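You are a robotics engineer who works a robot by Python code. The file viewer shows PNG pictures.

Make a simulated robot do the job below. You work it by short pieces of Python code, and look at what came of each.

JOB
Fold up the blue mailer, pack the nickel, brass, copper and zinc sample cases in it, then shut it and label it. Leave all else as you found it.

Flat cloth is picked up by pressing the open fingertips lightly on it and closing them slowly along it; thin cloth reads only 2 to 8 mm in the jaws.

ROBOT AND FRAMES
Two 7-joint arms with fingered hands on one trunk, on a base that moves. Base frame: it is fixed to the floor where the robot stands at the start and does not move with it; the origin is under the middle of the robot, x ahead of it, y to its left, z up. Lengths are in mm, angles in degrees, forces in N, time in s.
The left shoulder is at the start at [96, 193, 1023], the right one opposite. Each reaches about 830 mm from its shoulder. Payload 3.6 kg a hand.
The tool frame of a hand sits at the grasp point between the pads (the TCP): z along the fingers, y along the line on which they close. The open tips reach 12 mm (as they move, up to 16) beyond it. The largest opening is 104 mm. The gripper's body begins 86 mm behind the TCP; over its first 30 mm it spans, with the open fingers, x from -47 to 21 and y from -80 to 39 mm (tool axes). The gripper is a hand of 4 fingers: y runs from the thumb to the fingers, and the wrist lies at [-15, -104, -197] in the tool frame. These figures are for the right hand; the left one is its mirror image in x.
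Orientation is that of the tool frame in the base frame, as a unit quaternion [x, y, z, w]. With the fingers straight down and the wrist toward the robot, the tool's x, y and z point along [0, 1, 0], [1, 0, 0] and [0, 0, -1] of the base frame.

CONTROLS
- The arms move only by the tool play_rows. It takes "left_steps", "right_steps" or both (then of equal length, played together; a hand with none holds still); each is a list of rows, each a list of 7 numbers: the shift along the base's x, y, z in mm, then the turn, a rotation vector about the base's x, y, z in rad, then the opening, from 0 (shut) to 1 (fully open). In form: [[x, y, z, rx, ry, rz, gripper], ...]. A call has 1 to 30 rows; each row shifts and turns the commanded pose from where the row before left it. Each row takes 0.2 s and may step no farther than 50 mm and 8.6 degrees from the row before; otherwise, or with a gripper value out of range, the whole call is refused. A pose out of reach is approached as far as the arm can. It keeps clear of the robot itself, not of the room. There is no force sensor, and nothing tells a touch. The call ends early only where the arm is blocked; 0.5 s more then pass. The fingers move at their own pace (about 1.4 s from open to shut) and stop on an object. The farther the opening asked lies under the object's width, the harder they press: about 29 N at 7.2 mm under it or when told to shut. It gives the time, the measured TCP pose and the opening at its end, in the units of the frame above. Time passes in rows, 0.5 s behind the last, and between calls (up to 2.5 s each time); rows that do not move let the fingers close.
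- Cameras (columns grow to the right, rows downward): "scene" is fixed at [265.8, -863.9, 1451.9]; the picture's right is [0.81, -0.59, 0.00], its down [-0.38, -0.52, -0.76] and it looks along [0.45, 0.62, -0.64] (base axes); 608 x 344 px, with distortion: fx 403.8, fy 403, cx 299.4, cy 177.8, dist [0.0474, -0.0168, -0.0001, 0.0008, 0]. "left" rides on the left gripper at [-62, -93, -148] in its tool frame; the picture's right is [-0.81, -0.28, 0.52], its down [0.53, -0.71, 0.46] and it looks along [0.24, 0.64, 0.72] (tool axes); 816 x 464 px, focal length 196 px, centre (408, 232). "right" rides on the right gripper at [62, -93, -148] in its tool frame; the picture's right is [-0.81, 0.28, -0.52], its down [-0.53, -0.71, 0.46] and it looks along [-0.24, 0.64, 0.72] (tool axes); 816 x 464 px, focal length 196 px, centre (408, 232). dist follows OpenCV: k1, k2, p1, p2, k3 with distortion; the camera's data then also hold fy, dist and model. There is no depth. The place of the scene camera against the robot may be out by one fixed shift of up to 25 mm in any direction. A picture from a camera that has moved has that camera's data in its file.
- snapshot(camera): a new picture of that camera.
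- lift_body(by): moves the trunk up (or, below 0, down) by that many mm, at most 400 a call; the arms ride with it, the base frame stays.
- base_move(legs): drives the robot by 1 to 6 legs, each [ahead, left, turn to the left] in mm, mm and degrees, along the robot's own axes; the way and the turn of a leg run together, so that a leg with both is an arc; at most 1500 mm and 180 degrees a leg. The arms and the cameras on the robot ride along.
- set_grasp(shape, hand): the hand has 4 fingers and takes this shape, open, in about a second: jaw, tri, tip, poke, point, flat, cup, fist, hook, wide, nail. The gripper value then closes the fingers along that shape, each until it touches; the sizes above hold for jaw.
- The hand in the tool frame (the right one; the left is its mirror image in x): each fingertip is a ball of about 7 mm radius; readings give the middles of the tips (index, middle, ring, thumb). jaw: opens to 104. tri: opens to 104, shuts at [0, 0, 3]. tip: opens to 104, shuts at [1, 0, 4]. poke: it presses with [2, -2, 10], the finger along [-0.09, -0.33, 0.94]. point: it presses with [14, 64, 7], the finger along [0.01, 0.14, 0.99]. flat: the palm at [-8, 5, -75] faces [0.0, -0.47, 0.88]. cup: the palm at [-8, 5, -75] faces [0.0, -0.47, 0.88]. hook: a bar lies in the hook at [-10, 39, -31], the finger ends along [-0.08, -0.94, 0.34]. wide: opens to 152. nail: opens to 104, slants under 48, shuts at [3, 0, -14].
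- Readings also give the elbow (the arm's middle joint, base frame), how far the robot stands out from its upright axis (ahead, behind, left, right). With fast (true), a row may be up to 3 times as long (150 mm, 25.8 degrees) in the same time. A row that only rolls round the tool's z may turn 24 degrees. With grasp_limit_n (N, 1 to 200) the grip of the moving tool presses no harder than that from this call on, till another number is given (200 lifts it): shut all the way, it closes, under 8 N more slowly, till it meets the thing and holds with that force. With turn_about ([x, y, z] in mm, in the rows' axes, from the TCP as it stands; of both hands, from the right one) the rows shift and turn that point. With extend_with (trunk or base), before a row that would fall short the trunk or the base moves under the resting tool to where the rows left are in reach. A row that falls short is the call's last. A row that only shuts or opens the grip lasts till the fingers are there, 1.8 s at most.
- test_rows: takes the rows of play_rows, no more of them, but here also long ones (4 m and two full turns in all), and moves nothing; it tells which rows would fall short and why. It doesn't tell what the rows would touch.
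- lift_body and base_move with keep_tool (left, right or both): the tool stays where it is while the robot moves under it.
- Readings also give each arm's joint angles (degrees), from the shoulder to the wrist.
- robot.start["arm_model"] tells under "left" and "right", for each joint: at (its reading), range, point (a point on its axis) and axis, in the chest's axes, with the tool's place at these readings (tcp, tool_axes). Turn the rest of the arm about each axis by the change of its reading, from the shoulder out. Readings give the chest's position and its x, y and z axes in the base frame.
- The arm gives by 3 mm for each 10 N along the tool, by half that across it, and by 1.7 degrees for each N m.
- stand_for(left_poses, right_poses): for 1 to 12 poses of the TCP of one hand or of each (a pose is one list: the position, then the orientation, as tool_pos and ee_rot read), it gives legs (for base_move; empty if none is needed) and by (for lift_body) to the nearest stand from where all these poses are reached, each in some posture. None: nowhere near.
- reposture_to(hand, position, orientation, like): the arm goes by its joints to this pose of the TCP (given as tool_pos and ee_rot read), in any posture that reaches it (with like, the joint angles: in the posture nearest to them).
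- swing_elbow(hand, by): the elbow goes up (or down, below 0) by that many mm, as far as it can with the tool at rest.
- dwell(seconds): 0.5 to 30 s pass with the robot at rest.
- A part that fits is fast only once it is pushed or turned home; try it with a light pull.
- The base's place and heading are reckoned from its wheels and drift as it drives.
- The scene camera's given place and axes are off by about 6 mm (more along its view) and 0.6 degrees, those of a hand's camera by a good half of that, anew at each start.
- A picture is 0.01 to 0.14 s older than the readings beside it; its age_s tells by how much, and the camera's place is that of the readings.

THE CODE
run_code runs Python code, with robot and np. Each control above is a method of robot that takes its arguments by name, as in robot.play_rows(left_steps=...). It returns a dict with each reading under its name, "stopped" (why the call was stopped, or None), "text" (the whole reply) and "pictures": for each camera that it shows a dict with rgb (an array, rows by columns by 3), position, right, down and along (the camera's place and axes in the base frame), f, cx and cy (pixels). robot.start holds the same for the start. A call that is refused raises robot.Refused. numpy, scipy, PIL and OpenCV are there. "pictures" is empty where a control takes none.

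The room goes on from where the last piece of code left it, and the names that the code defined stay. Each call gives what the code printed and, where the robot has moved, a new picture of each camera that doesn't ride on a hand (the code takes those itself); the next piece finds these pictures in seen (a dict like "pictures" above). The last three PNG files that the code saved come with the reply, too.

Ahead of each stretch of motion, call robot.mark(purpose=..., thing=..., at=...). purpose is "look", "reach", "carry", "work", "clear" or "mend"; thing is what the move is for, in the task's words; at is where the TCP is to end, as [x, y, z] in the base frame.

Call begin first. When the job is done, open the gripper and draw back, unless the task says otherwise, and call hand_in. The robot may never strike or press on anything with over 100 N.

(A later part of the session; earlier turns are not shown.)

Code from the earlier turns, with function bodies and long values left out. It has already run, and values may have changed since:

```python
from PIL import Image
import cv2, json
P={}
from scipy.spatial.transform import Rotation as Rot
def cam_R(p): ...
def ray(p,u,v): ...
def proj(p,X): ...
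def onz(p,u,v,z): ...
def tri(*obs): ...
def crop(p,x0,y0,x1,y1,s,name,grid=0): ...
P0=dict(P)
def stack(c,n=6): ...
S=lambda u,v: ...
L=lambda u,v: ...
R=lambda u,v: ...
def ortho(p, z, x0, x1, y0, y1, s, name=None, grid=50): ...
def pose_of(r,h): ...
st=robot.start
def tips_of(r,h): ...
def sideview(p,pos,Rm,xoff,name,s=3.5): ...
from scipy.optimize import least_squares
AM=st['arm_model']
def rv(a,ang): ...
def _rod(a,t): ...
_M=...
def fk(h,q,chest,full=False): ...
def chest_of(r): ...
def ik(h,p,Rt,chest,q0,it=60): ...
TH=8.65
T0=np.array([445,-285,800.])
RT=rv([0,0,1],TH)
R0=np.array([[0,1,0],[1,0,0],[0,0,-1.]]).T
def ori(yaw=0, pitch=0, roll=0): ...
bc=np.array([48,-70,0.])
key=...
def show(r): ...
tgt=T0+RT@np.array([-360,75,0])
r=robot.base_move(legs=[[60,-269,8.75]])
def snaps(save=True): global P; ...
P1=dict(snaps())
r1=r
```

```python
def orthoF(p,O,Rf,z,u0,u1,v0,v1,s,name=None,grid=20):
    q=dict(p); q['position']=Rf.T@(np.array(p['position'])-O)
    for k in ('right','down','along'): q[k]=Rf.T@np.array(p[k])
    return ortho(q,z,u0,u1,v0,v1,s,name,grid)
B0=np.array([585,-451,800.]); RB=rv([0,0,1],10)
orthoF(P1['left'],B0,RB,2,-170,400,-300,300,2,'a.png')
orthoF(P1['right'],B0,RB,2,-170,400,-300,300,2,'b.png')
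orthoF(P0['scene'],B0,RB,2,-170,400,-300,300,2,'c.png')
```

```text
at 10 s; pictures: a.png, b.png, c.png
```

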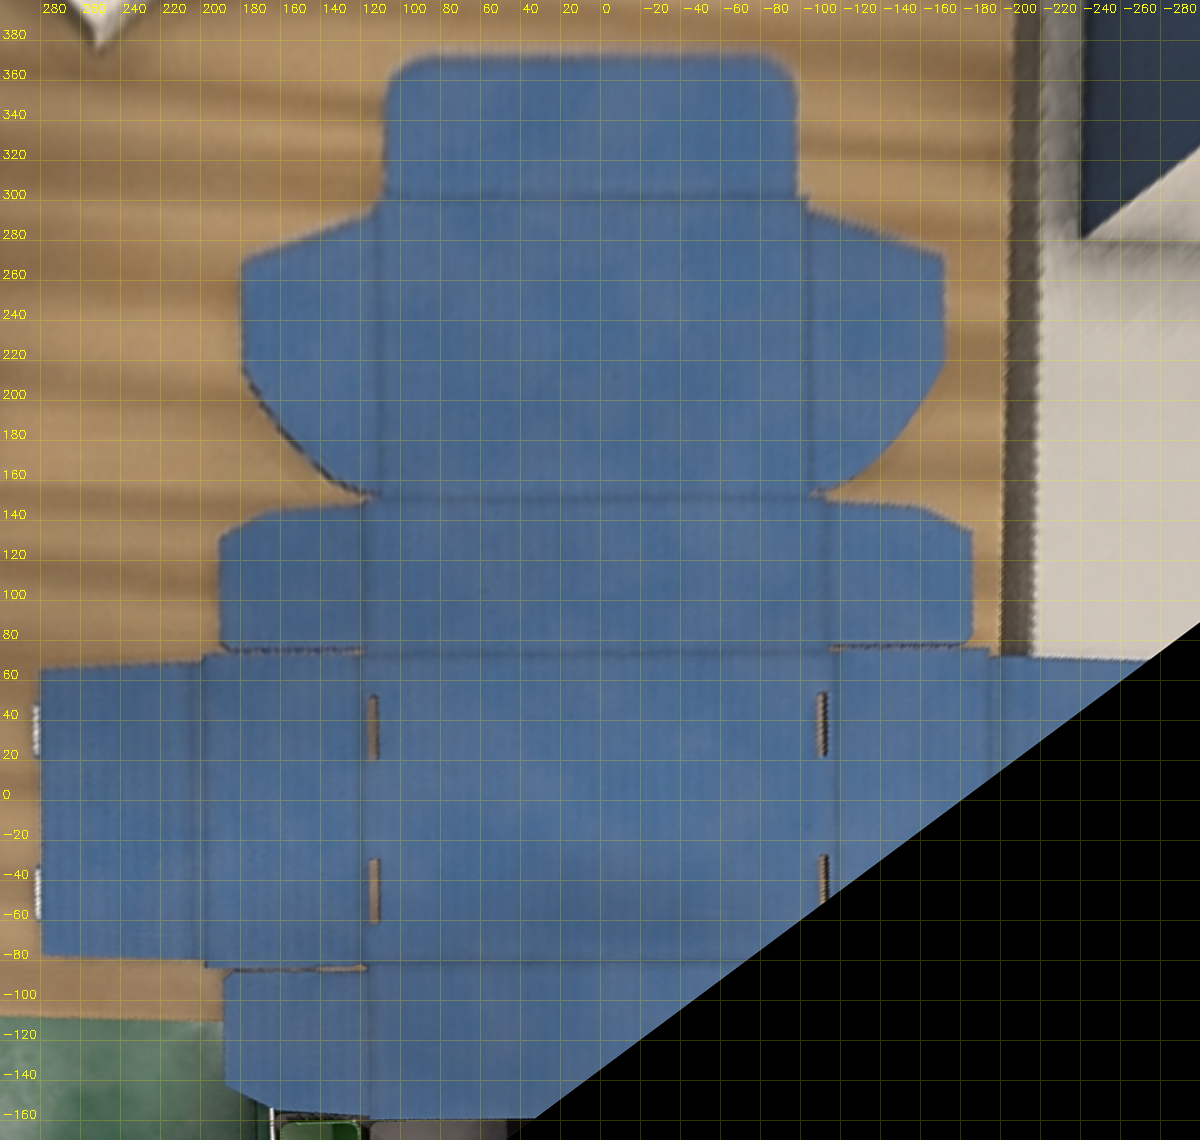

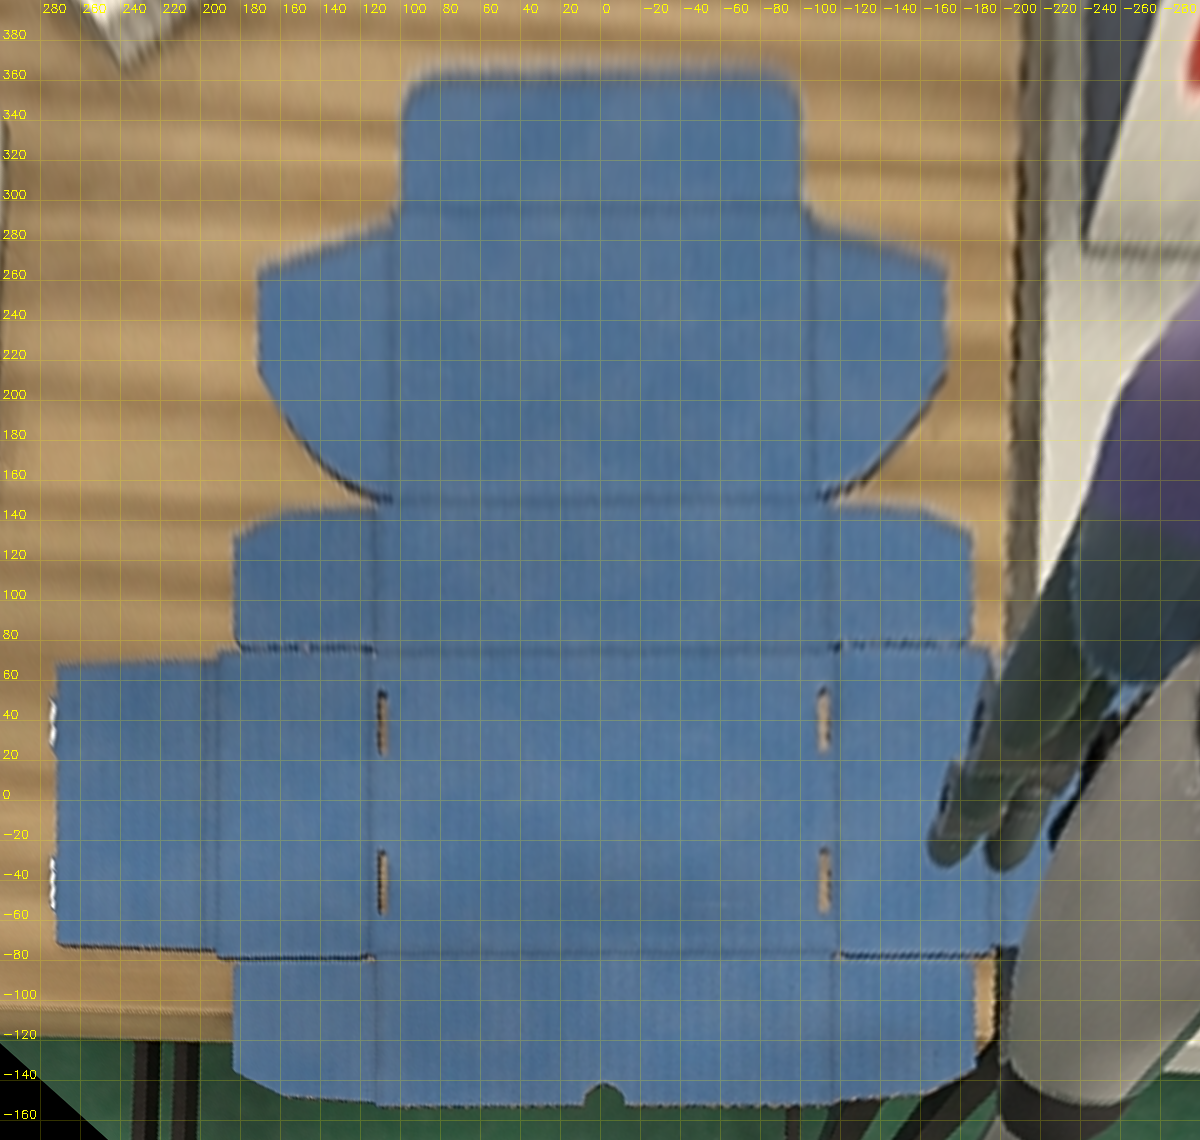

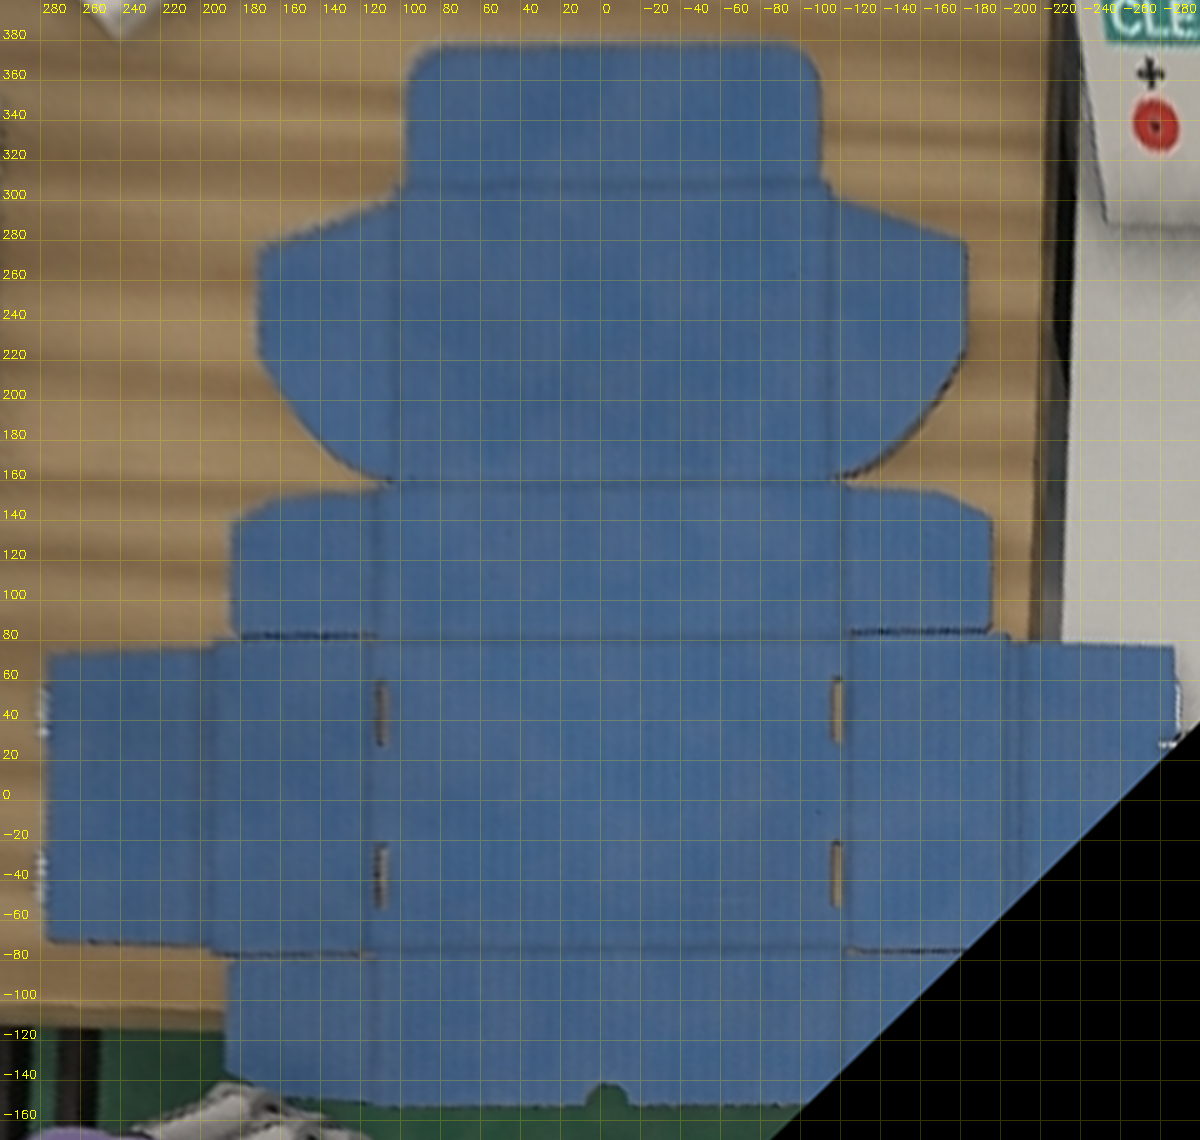

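```python
def o2px(p,col,row):
    X=B0+RB@np.array([400-row/2,300-col/2,2]); return proj(p,X)[0]
pk={'L1':dict(sLB=(374,727),sLF=(375,891),sRB=(823,724),iLB=(41,669),iLF=(41,955),wL=(242,264),wR=(944,257),eLB=(219,537),eRB=(973,531),eLF=(224,1085),oLB=(204,655),oLF=(205,967),oRB=(990,648)),
'R1':dict(sLB=(382,722),sLF=(382,882),sRB=(824,720),sRF=(825,880),iLB=(57,665),iLF=(57,944),wL=(258,270),wR=(947,268),eLB=(234,537),eRB=(972,532),eLF=(233,1070),eRF=(975,1065),oLB=(217,651),oLF=(217,957)),
'S':dict(sLB=(381,712),sLF=(381,875),sRB=(837,709),sRF=(837,874),iLB=(47,655),iLF=(46,940),iRB=(1175,647),wL=(258,249),wR=(967,243),eLB=(231,522),eRB=(992,516),eLF=(225,1070),oLB=(215,639),oLF=(212,954),oRB=(1009,633))}
V={'L1':P1['left'],'R1':P1['right'],'S':P0['scene'],'L0':P0['left'],'R0':P0['right']}
OBS={k:{n:o2px(V[k],*c) for n,c in d.items()} for k,d in pk.items()}
orthoF(P0['left'],B0,RB,2,-170,400,-300,300,2,'a.png',grid=0)
orthoF(P0['right'],B0,RB,2,-170,400,-300,300,2,'b.png',grid=0)
im=np.hstack([cv2.resize(P1['left']['rgb'][190:380,340:470],None,fx=6,fy=6,interpolation=cv2.INTER_CUBIC),cv2.resize(P1['right']['rgb'][190:380,346:476],None,fx=6,fy=6,interpolation=cv2.INTER_CUBIC)])
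for h,x0,off in (('left',340,0),('right',346,780)):
    for (u,v),X in zip(proj(P1[h],tips_of(r1,h)),tips_of(r1,h)):
        d=(X-P1[h]['position'])@P1[h]['along']
        cv2.circle(im,(int((u-x0+.5)*6+off),int((v-190+.5)*6)),int(7*196.5/d*6),(255,255,0),1)
Image.fromarray(im).save('c.png')
```

```text
at 10 s; pictures: a.png, b.png, c.png
```

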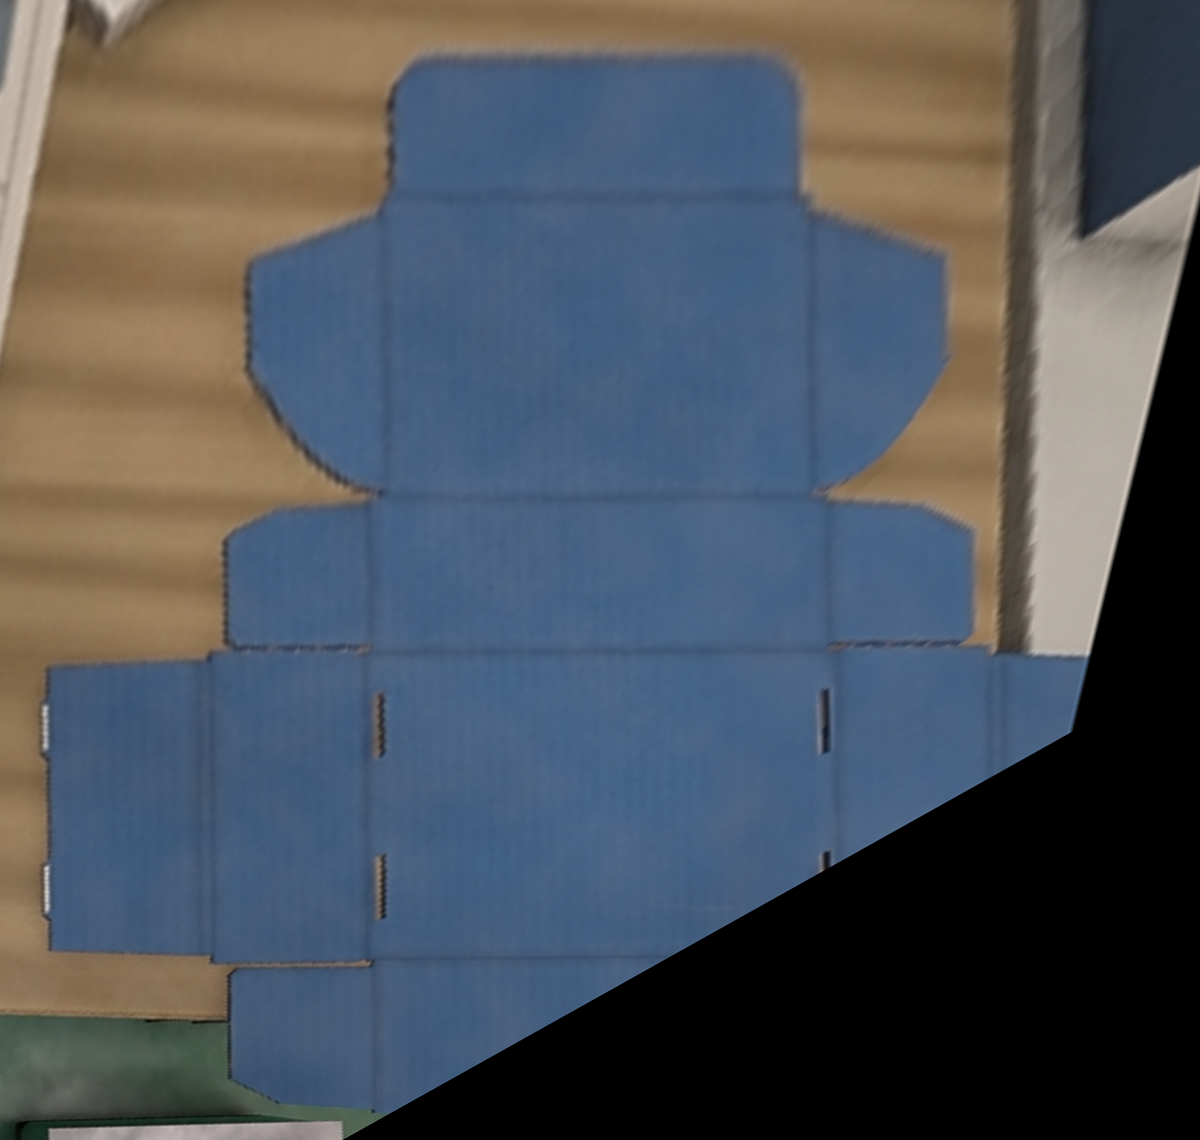

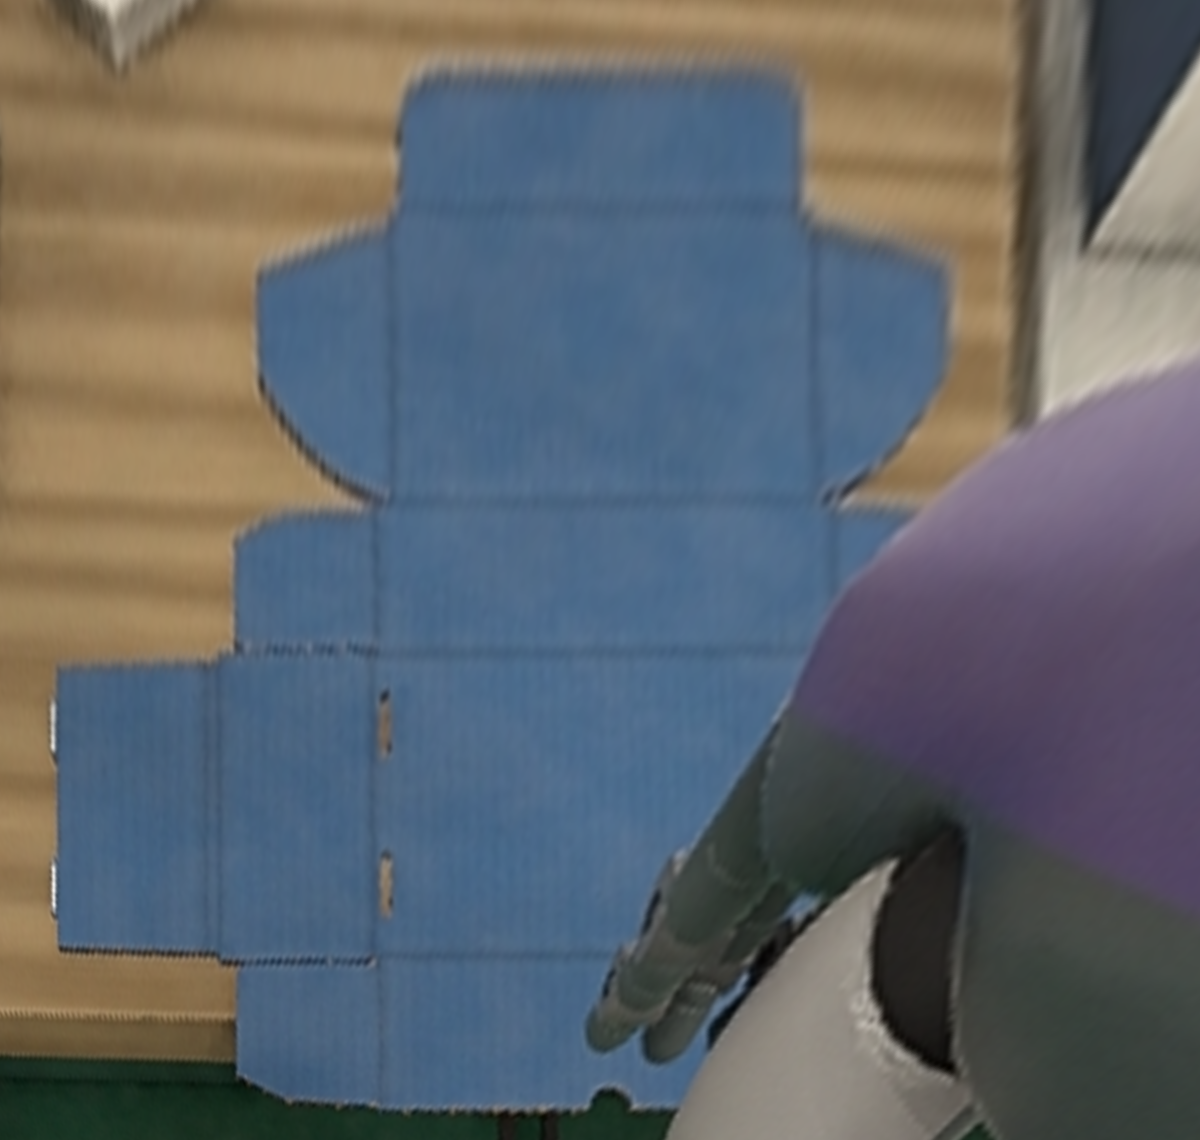

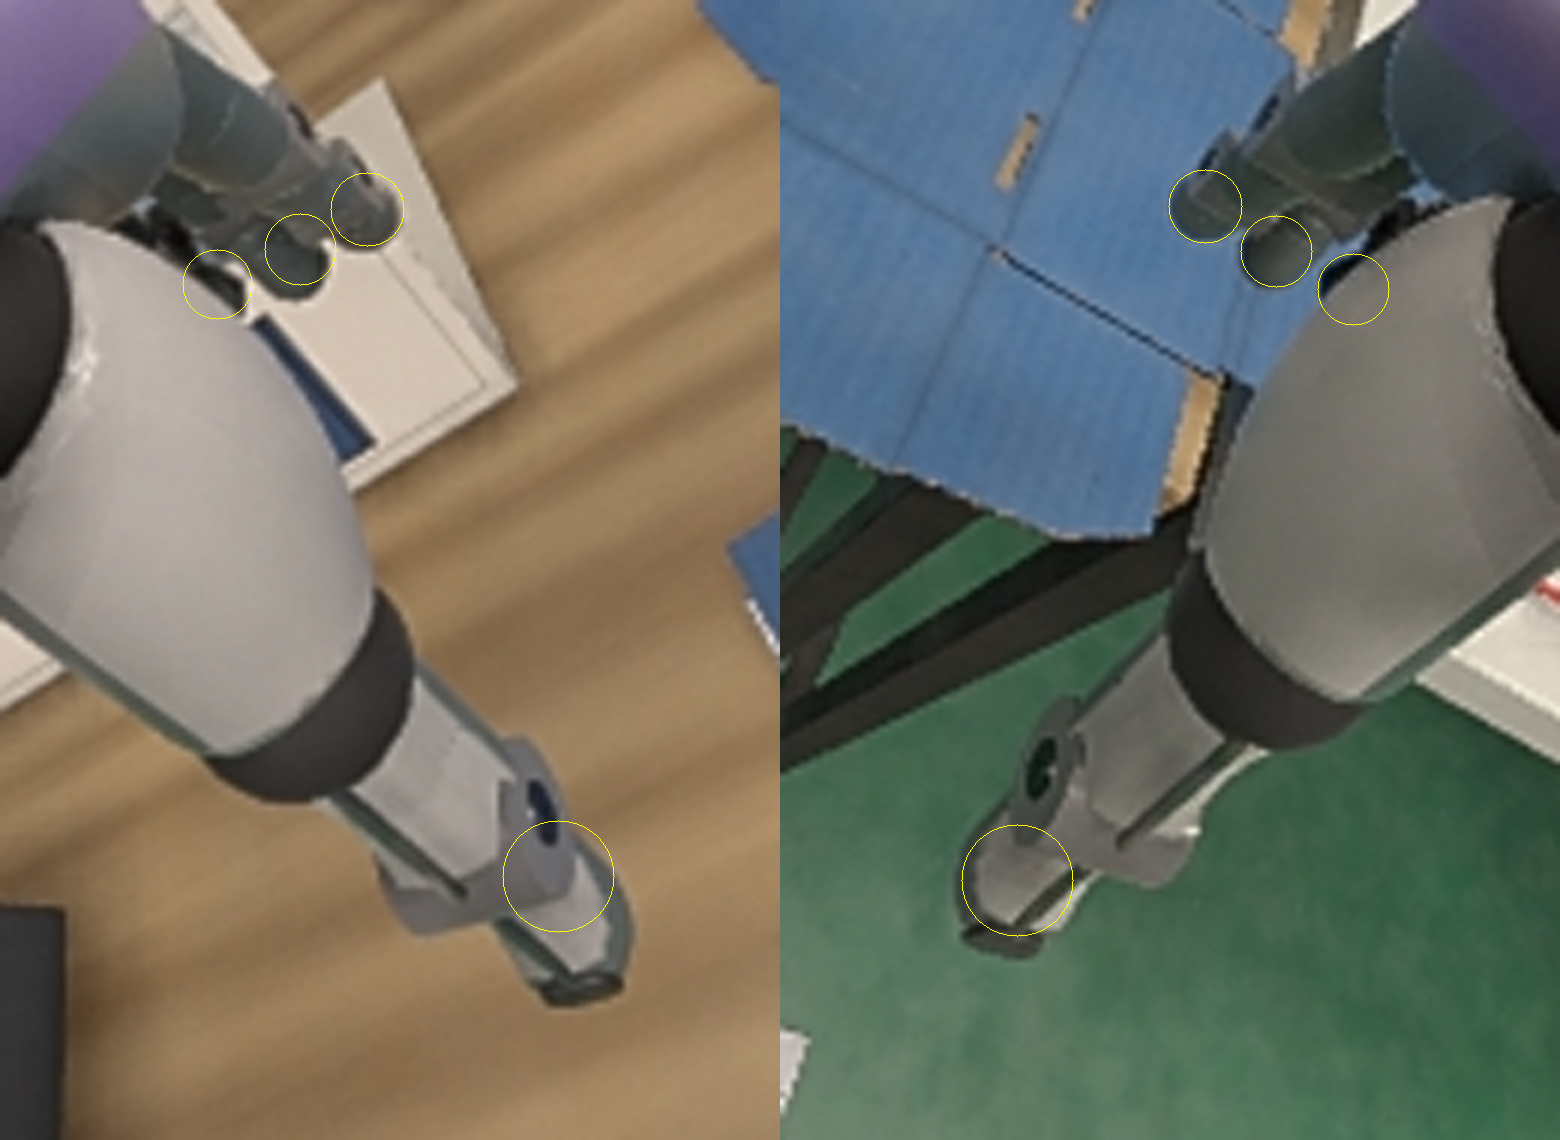

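```python
pk0={'L0':dict(sLB=(379,724),sLF=(380,886),sRB=(824,721),iLB=(48,667),iLF=(49,950),wL=(248,264),wR=(946,256),eLB=(226,537),eRB=(974,529),eLF=(229,1078),oLB=(211,653),oLF=(211,962),oRB=(993,647)),
'R0':dict(sLB=(385,724),sLF=(386,885),iLB=(57,671),iLF=(58,947),wL=(258,274),wR=(950,266),eLB=(235,541),eLF=(239,1075),oLB=(219,654),oLF=(219,960))}
for k,d in pk0.items(): OBS[k]={n:o2px(V[k],*c) for n,c in d.items()}
h2=lambda u,v:np.array([(u+.5)/2-.5,(v+.5)/2-.5]); h3=lambda u,v:np.array([(u+.5)/3-.5,(v+.5)/3-.5])
ex={'cardB':dict(S=h3(796,468),L0=h2(939,408),R0=h2(628,146),L1=h2(852,509),R1=h2(456,51)),
'cardT':dict(S=h3(917,131),L0=h2(757,158),L1=h2(663,268)),
'foot':dict(S=h3(941,391),R0=h2(685,108),L1=h2(807,406),R1=h2(583,45)),
'rTF':dict(S=h3(1556,563),R0=h2(1048,264),R1=h2(997,243)),
'rTB':dict(S=h3(1674,444),R0=h2(1029,220),R1=h2(993,203)),
'red':dict(S=h3(1542,717),R0=h2(999,328),R1=h2(946,323),L1=h2(1300,51)),
'blk':dict(S=h3(1602,749),R0=h2(1013,339),R1=h2(964,338),L1=h2(1342,19)),
'lab1':dict(S=h3(349,333),L0=h2(699,805),L1=h2(552,887)),
'lab2':dict(S=h3(371,367),L0=h2(776,777),L1=h2(611,883)),
'bin1':dict(L0=h2(1350,657),R0=h2(620,647),R1=h2(483,656)),
'bin2':dict(L0=h2(1600,488),R0=h2(800,683),R1=h2(701,726))}
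for n,d in ex.items():
    for k,uv in d.items(): OBS[k][n]=uv
VK={'L1':('left',1),'R1':('right',1),'S':('scene',1),'L0':('left',0),'R0':('right',0)}
HF={'screw':(h2(441,505),h2(1132,531)),'ip':((429.7,324.8),(389.3,317.2)),'nail':((436.5,354.2),(382.5,345.8)),'tb':((347.3,226.5),(467.2,222.8))}
TIPOBS=[('left',[-5.6,57.7,2.9],(400.7,225.3)),('left',[11,59.3,3.6],(388.8,233.5)),('left',[0.5,-58.8,1.7],(435.3,345.3)),('right',[5.6,57.7,2.9],(416.7,224.5)),('right',[-11,59.3,3.6],(428.5,232)),('right',[-0.5,-58.8,1.7],(384.2,337.))]
def corr(p,e):
    Rc=cam_R(p).T; q=dict(p); q['position']=np.array(p['position'])+Rc@e[:3]
    R2=Rc@Rot.from_rotvec(np.radians(e[3:])).as_matrix(); q['right'],q['down'],q['along']=R2.T; return q
def moved(p,o):
    Rz=rv([0,0,1],o[2]); q=dict(p); q['position']=Rz@np.array(p['position'])+[o[0],o[1],0]
    for k in ('right','down','along'): q[k]=Rz@np.array(p[k])
    return q
def toolcam(h):
    cs=[]
    for PP,rr in ((P0,st),(P1,r1)):
        p,Rm=pose_of(rr,h); c=PP[h]; cs.append((Rm.T@(c['position']-p),Rm.T@cam_R(c).T))
    pos=np.mean([c[0] for c in cs],0); Rc=Rot.from_matrix([c[1] for c in cs]).mean().as_matrix()
    return dict(position=pos,right=Rc[:,0],down=Rc[:,1],along=Rc[:,2],f=196.5,cx=408.,cy=232.)
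TC={h:toolcam(h) for h in ('left','right')}; print(TC)
flat=['sLB','sLF','sRB','sRF','iLB','iLF','iRB','wL','wR','eLB','eRB','eLF','eRF','oLB','oLF','oRB']
def BA(zprior=None):
    names=sorted({n for d in OBS.values() for n in d if sum(n in dd for dd in OBS.values())>1 or n in flat})
    X0=[]
    for n in names:
        ob=[(V[k],*d[n]) for k,d in OBS.items() if n in d]
        X0.append(onz(*ob[0],802) if n in flat else tri(*ob)[0])
    H0=[[20,-60,-120],[5,-50,-22],[0,-65,8],[15,-20,-90]]
    vk=[k for k in V if k!='S']
    x0=np.r_[np.zeros(21),802,np.ravel(X0),np.ravel(H0),np.zeros(6*len(vk))]
    def res(x):
        E={'left':x[0:6],'right':x[6:12],'scene':x[12:18]}; o=x[18:21]; z=x[21]
        X=x[22:22+3*len(names)].reshape(-1,3); Hh=x[22+3*len(names):][:12].reshape(-1,3); N=x[34+3*len(names):].reshape(-1,6)
        out=[E['left']/[3,3,5,.35,.35,.35],E['right']/[3,3,5,.35,.35,.35],E['scene']/[12,12,15,.6,.6,.6],o/[5,5,.5],(N/[.5,.5,.5,.08,.08,.08]).ravel()]
        out.append([(X[i,2]-z)/.3 for i,n in enumerate(names) if n in flat])
        if zprior: out.append([(z-zprior)/.4])
        for k,d in OBS.items():
            c,s=VK[k]; q=corr(V[k],E[c]+(N[vk.index(k)] if k!='S' else 0))
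            if s==0: q=moved(q,o)
            ns=[n for n in d if n in names]
            out.append((proj(q,X[[names.index(n) for n in ns]])-np.array([d[n] for n in ns])).ravel()/.5)
        tl=corr(TC['left'],E['left']); tr=corr(TC['right'],E['right'])
        for (n,(a,b)),Y in zip(HF.items(),Hh):
            out+= [(proj(tl,Y*[-1,1,1])[0]-a)/.8,(proj(tr,Y)[0]-b)/.8,(Y-H0[list(HF).index(n)])/15]
        for h,Y,uv in TIPOBS: out.append((proj(tl if h=='left' else tr,Y)[0]-uv)/(1 if Y[1]>0 else 2))
        return np.concatenate([np.ravel(a) for a in out])
    s=least_squares(res,x0,loss='soft_l1',f_scale=1.5); x=s.x
    sd=np.sqrt(np.diag(np.linalg.inv(s.jac.T@s.jac)))
    print('rms',np.sqrt(np.mean(s.fun**2)),'\nE',x[:18].reshape(3,6).round(2),'\nsd',sd[:18].reshape(3,6).round(2),'odo',x[18:21].round(2),'z',x[21].round(1),sd[21].round(1))
    return {'left':x[0:6],'right':x[6:12],'scene':x[12:18]},x[18:21],x[21],dict(zip(names,x[22:22+3*len(names)].reshape(-1,3)))
E,odo,zb,PT=BA()
for n,X in PT.items(): print(n,X.round(1),(RB.T@(X-B0)).round(1))
```

```text
{'left': {'position': array([ -61.06710415,  -93.12824745, -148.25890548]), 'right': array([-0.81085177, -0.27489715,  0.51667298]), 'down': array([ 0.53195577, -0.71426157,  0.45481148]), 'along': array([0.24401327, 0.64363186, 0.72539338]), 'f': 196.5, 'cx': 408.0, 'cy': 232.0}, 'right': {'position': array([  62.60469256,  -93.3804109 , -148.17809895]), 'right': array([-0.80992675,  0.27554663, -0.51777669]), 'down': array([-0.53314041, -0.71385203,  0.45406671]), 'along': array([-0.24449939,  0.64380846,  0.7250729 ]), 'f': 196.5, 'cx': 408.0, 'cy': 232.0}}
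rms 0.991856561538554 
E [[-9.500e-01 -1.160e+00  7.980e+00  2.400e-01  2.100e-01 -1.400e-01]
 [-1.000e-02 -1.790e+00 -1.410e+00  3.000e-02 -4.000e-02 -2.300e-01]
 [-5.010e+00  7.320e+00  1.536e+01  4.000e-01 -1.000e-02 -3.900e-01]] 
sd [[0.66 0.73 1.8  0.14 0.14 0.13]
 [0.66 0.91 1.86 0.13 0.13 0.13]
 [3.22 3.21 2.6  0.19 0.18 0.13]] odo [-1.11  4.09 -0.  ] z 799.4 2.6
bin1 [ 346.9 -437.5  151.9] [-232.1   54.6 -648.1]
bin2 [ 426.7 -830.4  161. ] [-221.8 -346.1 -639. ]
blk [ 920.1 -704.8  844.5] [ 285.9 -308.2   44.5]
cardB [ 694.6 -110.1  798.2] [167.1 316.7  -1.8]
cardT [ 839.9  -88.6 1061.1] [313.9 312.7 261.1]
eLB [ 687.2 -240.3  799.4] [137.2 189.8  -0.6]
eLF [ 420.2 -288.6  799.4] [-134.1  188.5   -0.6]
eRB [ 756.4 -610.1  799.5] [ 141.2 -186.5   -0.5]
eRF [ 490.5 -659.   799.4] [-129.2 -188.4   -0.6]
foot [880.9 -82.  797. ] [355.4 312.   -3. ]
iLB [ 606.9 -163.6  799.4] [ 71.5 279.2  -0.6]
iLF [ 467.9 -188.5  799.3] [-69.8 278.8  -0.7]
iRB [ 708.9 -710.5  799.4] [  77.  -277.1   -0.6]
lab1 [430.8 216.  870.3] [-36.1 683.6  70.3]
lab2 [427.9 141.6 870.2] [-51.8 610.9  70.2]
oLB [ 628.4 -242.6  799.4] [ 78.9 197.7  -0.6]
oLF [ 475.9 -269.6  799.3] [-75.9 197.6  -0.7]
oRB [ 700.1 -629.1  799.5] [  82.5 -195.3   -0.5]
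rTB [1086.1 -614.1  955.5] [ 465.1 -247.6  155.5]
rTF [ 909.8 -638.3  956.9] [ 287.3 -240.8  156.9]
red [ 913.4 -668.5  844.7] [ 285.6 -271.3   44.7]
sLB [ 607.7 -331.6  799.5] [ 43.1 113.7  -0.5]
sLF [ 527.8 -346.1  799.5] [-38.1 113.2  -0.5]
sRB [ 648.4 -552.4  799.5] [  44.9 -110.8   -0.5]
sRF [ 569.  -566.9  799.4] [ -35.9 -111.4   -0.6]
wL [ 823.2 -227.9  799.3] [273.3 178.3  -0.7]
wR [ 888.8 -572.8  799.4] [ 278.1 -172.8   -0.6]
at 10 s; pictures: none, as the robot has not moved
```

```python
from scipy.spatial.transform import Slerp
from scipy.interpolate import PchipInterpolator
# table frame: origin on the front edge, z=0 at the blank's top face
cen=np.mean([PT[n] for n in('sLB','sLF','sRB','sRF')],0); print(cen)
Lc=corr(P1['left'],E['left']); Rc_=corr(P1['right'],E['right']); 
e1=onz(Lc,*h2(680,922),798); e2=onz(Lc,*h2(1180,731),798); e3=onz(Rc_,*h2(30,84),798); e4=onz(Rc_,*h2(305,247),798); e5=onz(corr(P0['scene'],E['scene']),*h3(208,320),798)
print([ (RT.T@(e-T0)).round(1) for e in (e1,e2,e3,e4,e5)])
T0=np.array([445,-285,799.4])
def W(p): return T0+RT@np.array(p,float)
def Tf(p): return (np.array(p,float)-T0)@RT
def now(): return robot.snapshot(camera='scene')
def tpose(r,h):
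    p,Rm=pose_of(r,h); return Tf(p),RT.T@Rm
CMD={h:tpose(r1,h) for h in('left','right')}; GR={'left':1.,'right':1.}; last=r1
def ang(Ra,Rb): return np.degrees(np.linalg.norm(Rot.from_matrix(Rb@Ra.T).as_rotvec()))
def path(h,wps,v=35,w=7.5,start=None):
    """wps: (pos,R,grip[,rows]); gives a list of (pos,R,grip), one a row"""
    p0,Ra,g0=start if start else (*CMD[h],GR[h]); ks=[(p0,Ra,g0)]; ts=[0]
    for wp in wps:
        p=np.array(wp[0],float) if wp[0] is not None else ks[-1][0]; Rm=wp[1] if wp[1] is not None else ks[-1][1]; g=wp[2] if len(wp)>2 and wp[2] is not None else ks[-1][2]
        n=max(1,int(np.ceil(np.linalg.norm(p-ks[-1][0])/v)),int(np.ceil(ang(ks[-1][1],Rm)/w)))
        if len(wp)>3: n=max(wp[3],int(np.ceil(np.linalg.norm(p-ks[-1][0])/45)),int(np.ceil(ang(ks[-1][1],Rm)/8.4)))
        ks.append((p,Rm,g)); ts.append(ts[-1]+n)
    t=np.arange(1,ts[-1]+1); Ps=np.array([k[0] for k in ks])
    pp=PchipInterpolator(ts,Ps)(t)
    if np.linalg.norm(np.diff(np.vstack([p0,pp]),axis=0),axis=1).max()>49: pp=np.stack([np.interp(t,ts,Ps[:,i]) for i in range(3)],1)
    RR=Slerp(ts,Rot.from_matrix([k[1] for k in ks]))(t).as_matrix(); gg=np.interp(t,ts,[k[2] for k in ks])
    return list(zip(pp,RR,gg))
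def rows_of(h,seq,start=None):
    p0,Ra=start if start else CMD[h]; out=[]
    for p,Rm,g in seq:
        out.append([*map(float,RT@(p-p0)),*map(float,RT@Rot.from_matrix(Rm@Ra.T).as_rotvec()),float(np.clip(g,0,1))]); p0,Ra=p,Rm
    return out
def rep(r):
    print('t',r['clock'],'stopped:',r['stopped'])
    for h in('left','right'):
        p,Rm=tpose(r,h); print(' ',h,p.round(1),'err',(p-CMD[h][0]).round(1),'%.1fdeg'%ang(Rm,CMD[h][1]),'w',r[h+'_gripper_width'],r[h+'_shape'],'q',np.round(r[h+'_joint angles']).astype(int).tolist())
        print('    tips',Tf(tips_of(r,h)).round(1).tolist())
    known=('clock','left_','right_','trunk','robot x','stands','chest')
    extra=[l for l in r['text'].split('\n') if not l.startswith(known)]
    if extra: print('  text:',extra)
def play(left=None,right=None,quiet=False,**kw):
    global last
    n=max(len(left or []),len(right or [])); seqs={}
    for h,s in(('left',left),('right',right)):
        if s: seqs[h]=list(s)+[s[-1]]*(n-len(s))
    k=int(np.ceil(n/30)); m=int(np.ceil(n/k))
    for i in range(0,n,m):
        a={h+'_steps':rows_of(h,s[i:i+m]) for h,s in seqs.items()}
        r=robot.play_rows(**a,**kw); last=r
        for h,s in seqs.items():
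            e=s[i:i+m][-1]; CMD[h]=(e[0],e[1]); GR[h]=e[2]
        if r['stopped']:
            rep(r)
            for h in seqs: CMD[h]=tpose(r,h)
            return r
        if not quiet and i+m<n:
            ex=[l for l in r['text'].split('\n') if not l.startswith(('clock','left_','right_','trunk','robot x','stands','chest'))]
            if ex: print(ex)
    if not quiet: rep(r)
    return r
def test(left=None,right=None):
    n=max(len(left or []),len(right or [])); a={}
    idx=np.unique(np.linspace(0,n-1,min(n,30)).round().astype(int))
    for h,s in(('left',left),('right',right)):
        if s:
            s=list(s)+[s[-1]]*(n-len(s)); a[h+'_steps']=rows_of(h,[s[i] for i in idx])
    print('TEST:',robot.test_rows(**a)['text'][:900])
def chestT(r=None):
    c=chest_of(r or last); return Tf(c[0]),RT.T@c[1]
def sim(h,seq,every=3,q=None):
    q=np.array(last[h+'_joint angles']) if q is None else q; ch=chestT()
    for i,(p,Rm,g) in enumerate(seq):
        q,e,er,mg,pts=ik(h,p,Rm,ch,q,it=16)
        if i%every==0 or i==len(seq)-1: print('  ',h,i,p.round(),q.round().astype(int).tolist(),'e',round(e),round(er),'mg',round(mg),'el',pts[3].round(),'wr',pts[5].round())
    return q
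def mark(purpose,thing,p): robot.mark(purpose=purpose,thing=thing,at=[round(float(a),1) for a in W(p)])
print(Tf(cen),CMD['left'][0],CMD['right'][0],chestT()[0])
Rf=lambda th: rv([0,1,0],-th)   # raises +U towards +z
Rfork=lambda th: rv([0,1,0],90-th)@ori(0,0,-90)
print(Rfork(30).round(2))
sL=path('left',[([200,150,130],Rfork(35),.5),([217,45,125],Rfork(35),.5),([190,45,130],Rfork(60),.5),([112,45,148],Rfork(90),.5),([30,45,125],Rfork(120),.5)])
sim('left',sL); test(left=sL)
sR=path('right',[([105,-184,30],ori(2),1),([105,-184,8],ori(2),1),([27,-65,8],ori(0),1),([19,-65,21],ori(0,30),1)])
sim('right',sR); test(right=sR)
```

```text
[ 588.24020185 -449.23753443  799.47934223]
[array([  7.3, 429.6,  -2. ]), array([ 5.6,  4.8, -2. ]), array([  4.2, 129.1,  -2. ]), array([ 1.9,  2.4, -2. ]), array([ 10.6, 746.2,  -2. ])]
[ 1.16909898e+02 -1.83912476e+02  7.93422285e-02] [117.17704217  98.69944674 221.4       ] [ -72.68581516 -320.21041875  120.5       ] [-326.1185714   122.94607513  428.5       ]
[[-0.87  0.5  -0.  ]
 [ 0.    0.   -1.  ]
 [-0.5  -0.87 -0.  ]]
   left 0 [124. 109. 211.] [108, 27, -86, 114, 53, -88, 91] e 0 0 mg 27 el [-12. 427. 396.] wr [ 30. 141. 411.]
   left 3 [144. 131. 183.] [99, 37, -80, 110, 58, -73, 93] e 0 0 mg 34 el [-42. 476. 360.] wr [ 73. 211. 380.]
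   left 6 [163. 144. 160.] [87, 42, -71, 103, 67, -61, 92] e 0 0 mg 41 el [-71. 499. 319.] wr [105. 271. 335.]
   left 9 [180. 149. 143.] [75, 43, -61, 95, 78, -51, 90] e 0 0 mg 49 el [-96. 503. 280.] wr [124. 315. 282.]
   left 12 [195. 150. 132.] [64, 39, -50, 87, 91, -45, 86] e 0 0 mg 57 el [-119.  491.  238.] wr [129. 342. 225.]
   left 15 [211.  98. 127.] [61, 29, -46, 81, 86, -44, 90] e 0 0 mg 52 el [-110.  443.  210.] wr [139. 295. 204.]
   left 18 [215.  45. 125.] [61, 21, -46, 80, 77, -40, 90] e 0 0 mg 44 el [-105.  405.  196.] wr [134. 242. 194.]
   left 21 [190.  45. 130.] [52, 23, -45, 87, 73, -27, 76] e 0 0 mg 46 el [-140.  416.  173.] wr [ 92. 242. 169.]
   left 24 [134.  45. 146.] [46, 30, -51, 98, 81, -7, 51] e 0 0 mg 46 el [-176.  447.  167.] wr [ 28. 242. 144.]
   left 27 [ 72.  45. 142.] [50, 37, -71, 100, 59, 24, 58] e 0 0 mg 44 el [-170.  477.  188.] wr [-26. 242. 100.]
   left 29 [ 30.  45. 125.] [47, 36, -74, 96, 44, 37, 55] e 0 0 mg 48 el [-186.  472.  176.] wr [-53. 242.  60.]
TEST: every row is in reach
left fingertips at the last pose, as now bent (base frame): [[515.0, -232.0, 959.0], [525.0, -232.0, 945.0], [533.0, -226.0, 930.0], [418.0, -246.0, 895.0]]
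   right 0 [ -47. -301.  108.] [-14, 42, 42, 128, 57, -71, 1] e 0 0 mg 16 el [-431. -290.  232.] wr [-152. -315.  305.]
   right 3 [  29. -242.   69.] [2, 52, 13, 123, 43, -64, 18] e 0 0 mg 21 el [-357. -319.  236.] wr [ -76. -259.  266.]
   right 6 [ 105. -184.   30.] [28, 48, -14, 110, 34, -63, 24] e 0 0 mg 34 el [-272. -297.  209.] wr [   1. -203.  227.]
   right 9 [  74. -136.    8.] [24, 45, -20, 117, 23, -64, 33] e 0 0 mg 27 el [-287. -286.  195.] wr [ -30. -154.  205.]
   right 12 [ 27. -65.   8.] [21, 40, -28, 128, 9, -74, 44] e 0 0 mg 16 el [-300. -262.  173.] wr [-77. -80. 205.]
   right 15 [ 21. -65.  18.] [2, 38, -24, 130, -23, -49, 56] e 0 0 mg 14 el [-382. -253.  176.] wr [-151.  -80.  160.]
   right 16 [ 19. -65.  21.] [-4, 34, -21, 128, -37, -40, 62] e 0 0 mg 16 el [-412. -235.  174.] wr [-170.  -80.  140.]
TEST: every row is in reach
right fingertips at the last pose, as now bent (base frame): [[524.0, -333.0, 847.0], [528.0, -350.0, 847.0], [528.0, -367.0, 850.0], [424.0, -354.0, 789.0]]
at 10 s; pictures: scene
```

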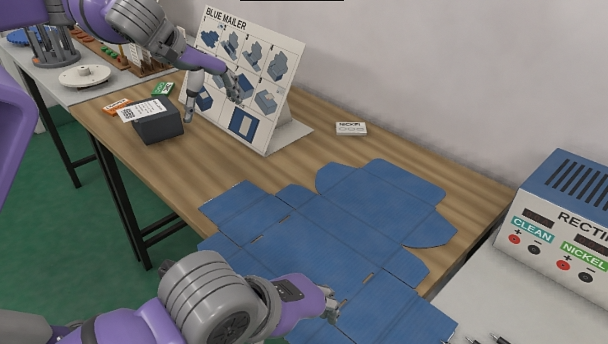

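```python
s=path('right',[([60,-215,70],ori(1.5),1),([109,-184,25],ori(1.9),1,3),([109,-184,14],ori(1.9),1,2)])
mark('reach','blue mailer',s[-1][0])
r=play(right=s); P2=dict(snaps()); r2=r
```

```text
t 12.7 stopped: None
  left [117.   98.8 221.6] err [-0.2  0.1  0.2] 0.0deg w 103.8 jaw q [106, 23, -83, 114, 49, -95, 87]
    tips [[174.3, 92.5, 218.8], [176.5, 108.3, 218.0], [178.4, 125.9, 221.4], [58.0, 101.0, 219.9]]
  right [ 108.1 -185.1   15.1] err [-0.9 -1.1  1.1] 0.3deg w 103.5 jaw q [26, 38, -6, 107, 30, -66, 13]
    tips [[165.8, -177.1, 12.3], [167.8, -194.0, 11.6], [168.7, -210.5, 14.7], [49.7, -187.7, 13.4]]
  text: ["right joints allow a turn about the tool's z of: [210.0, -180.0]"]
at 13 s; pictures: scene, s.png, l.png, r.png
```

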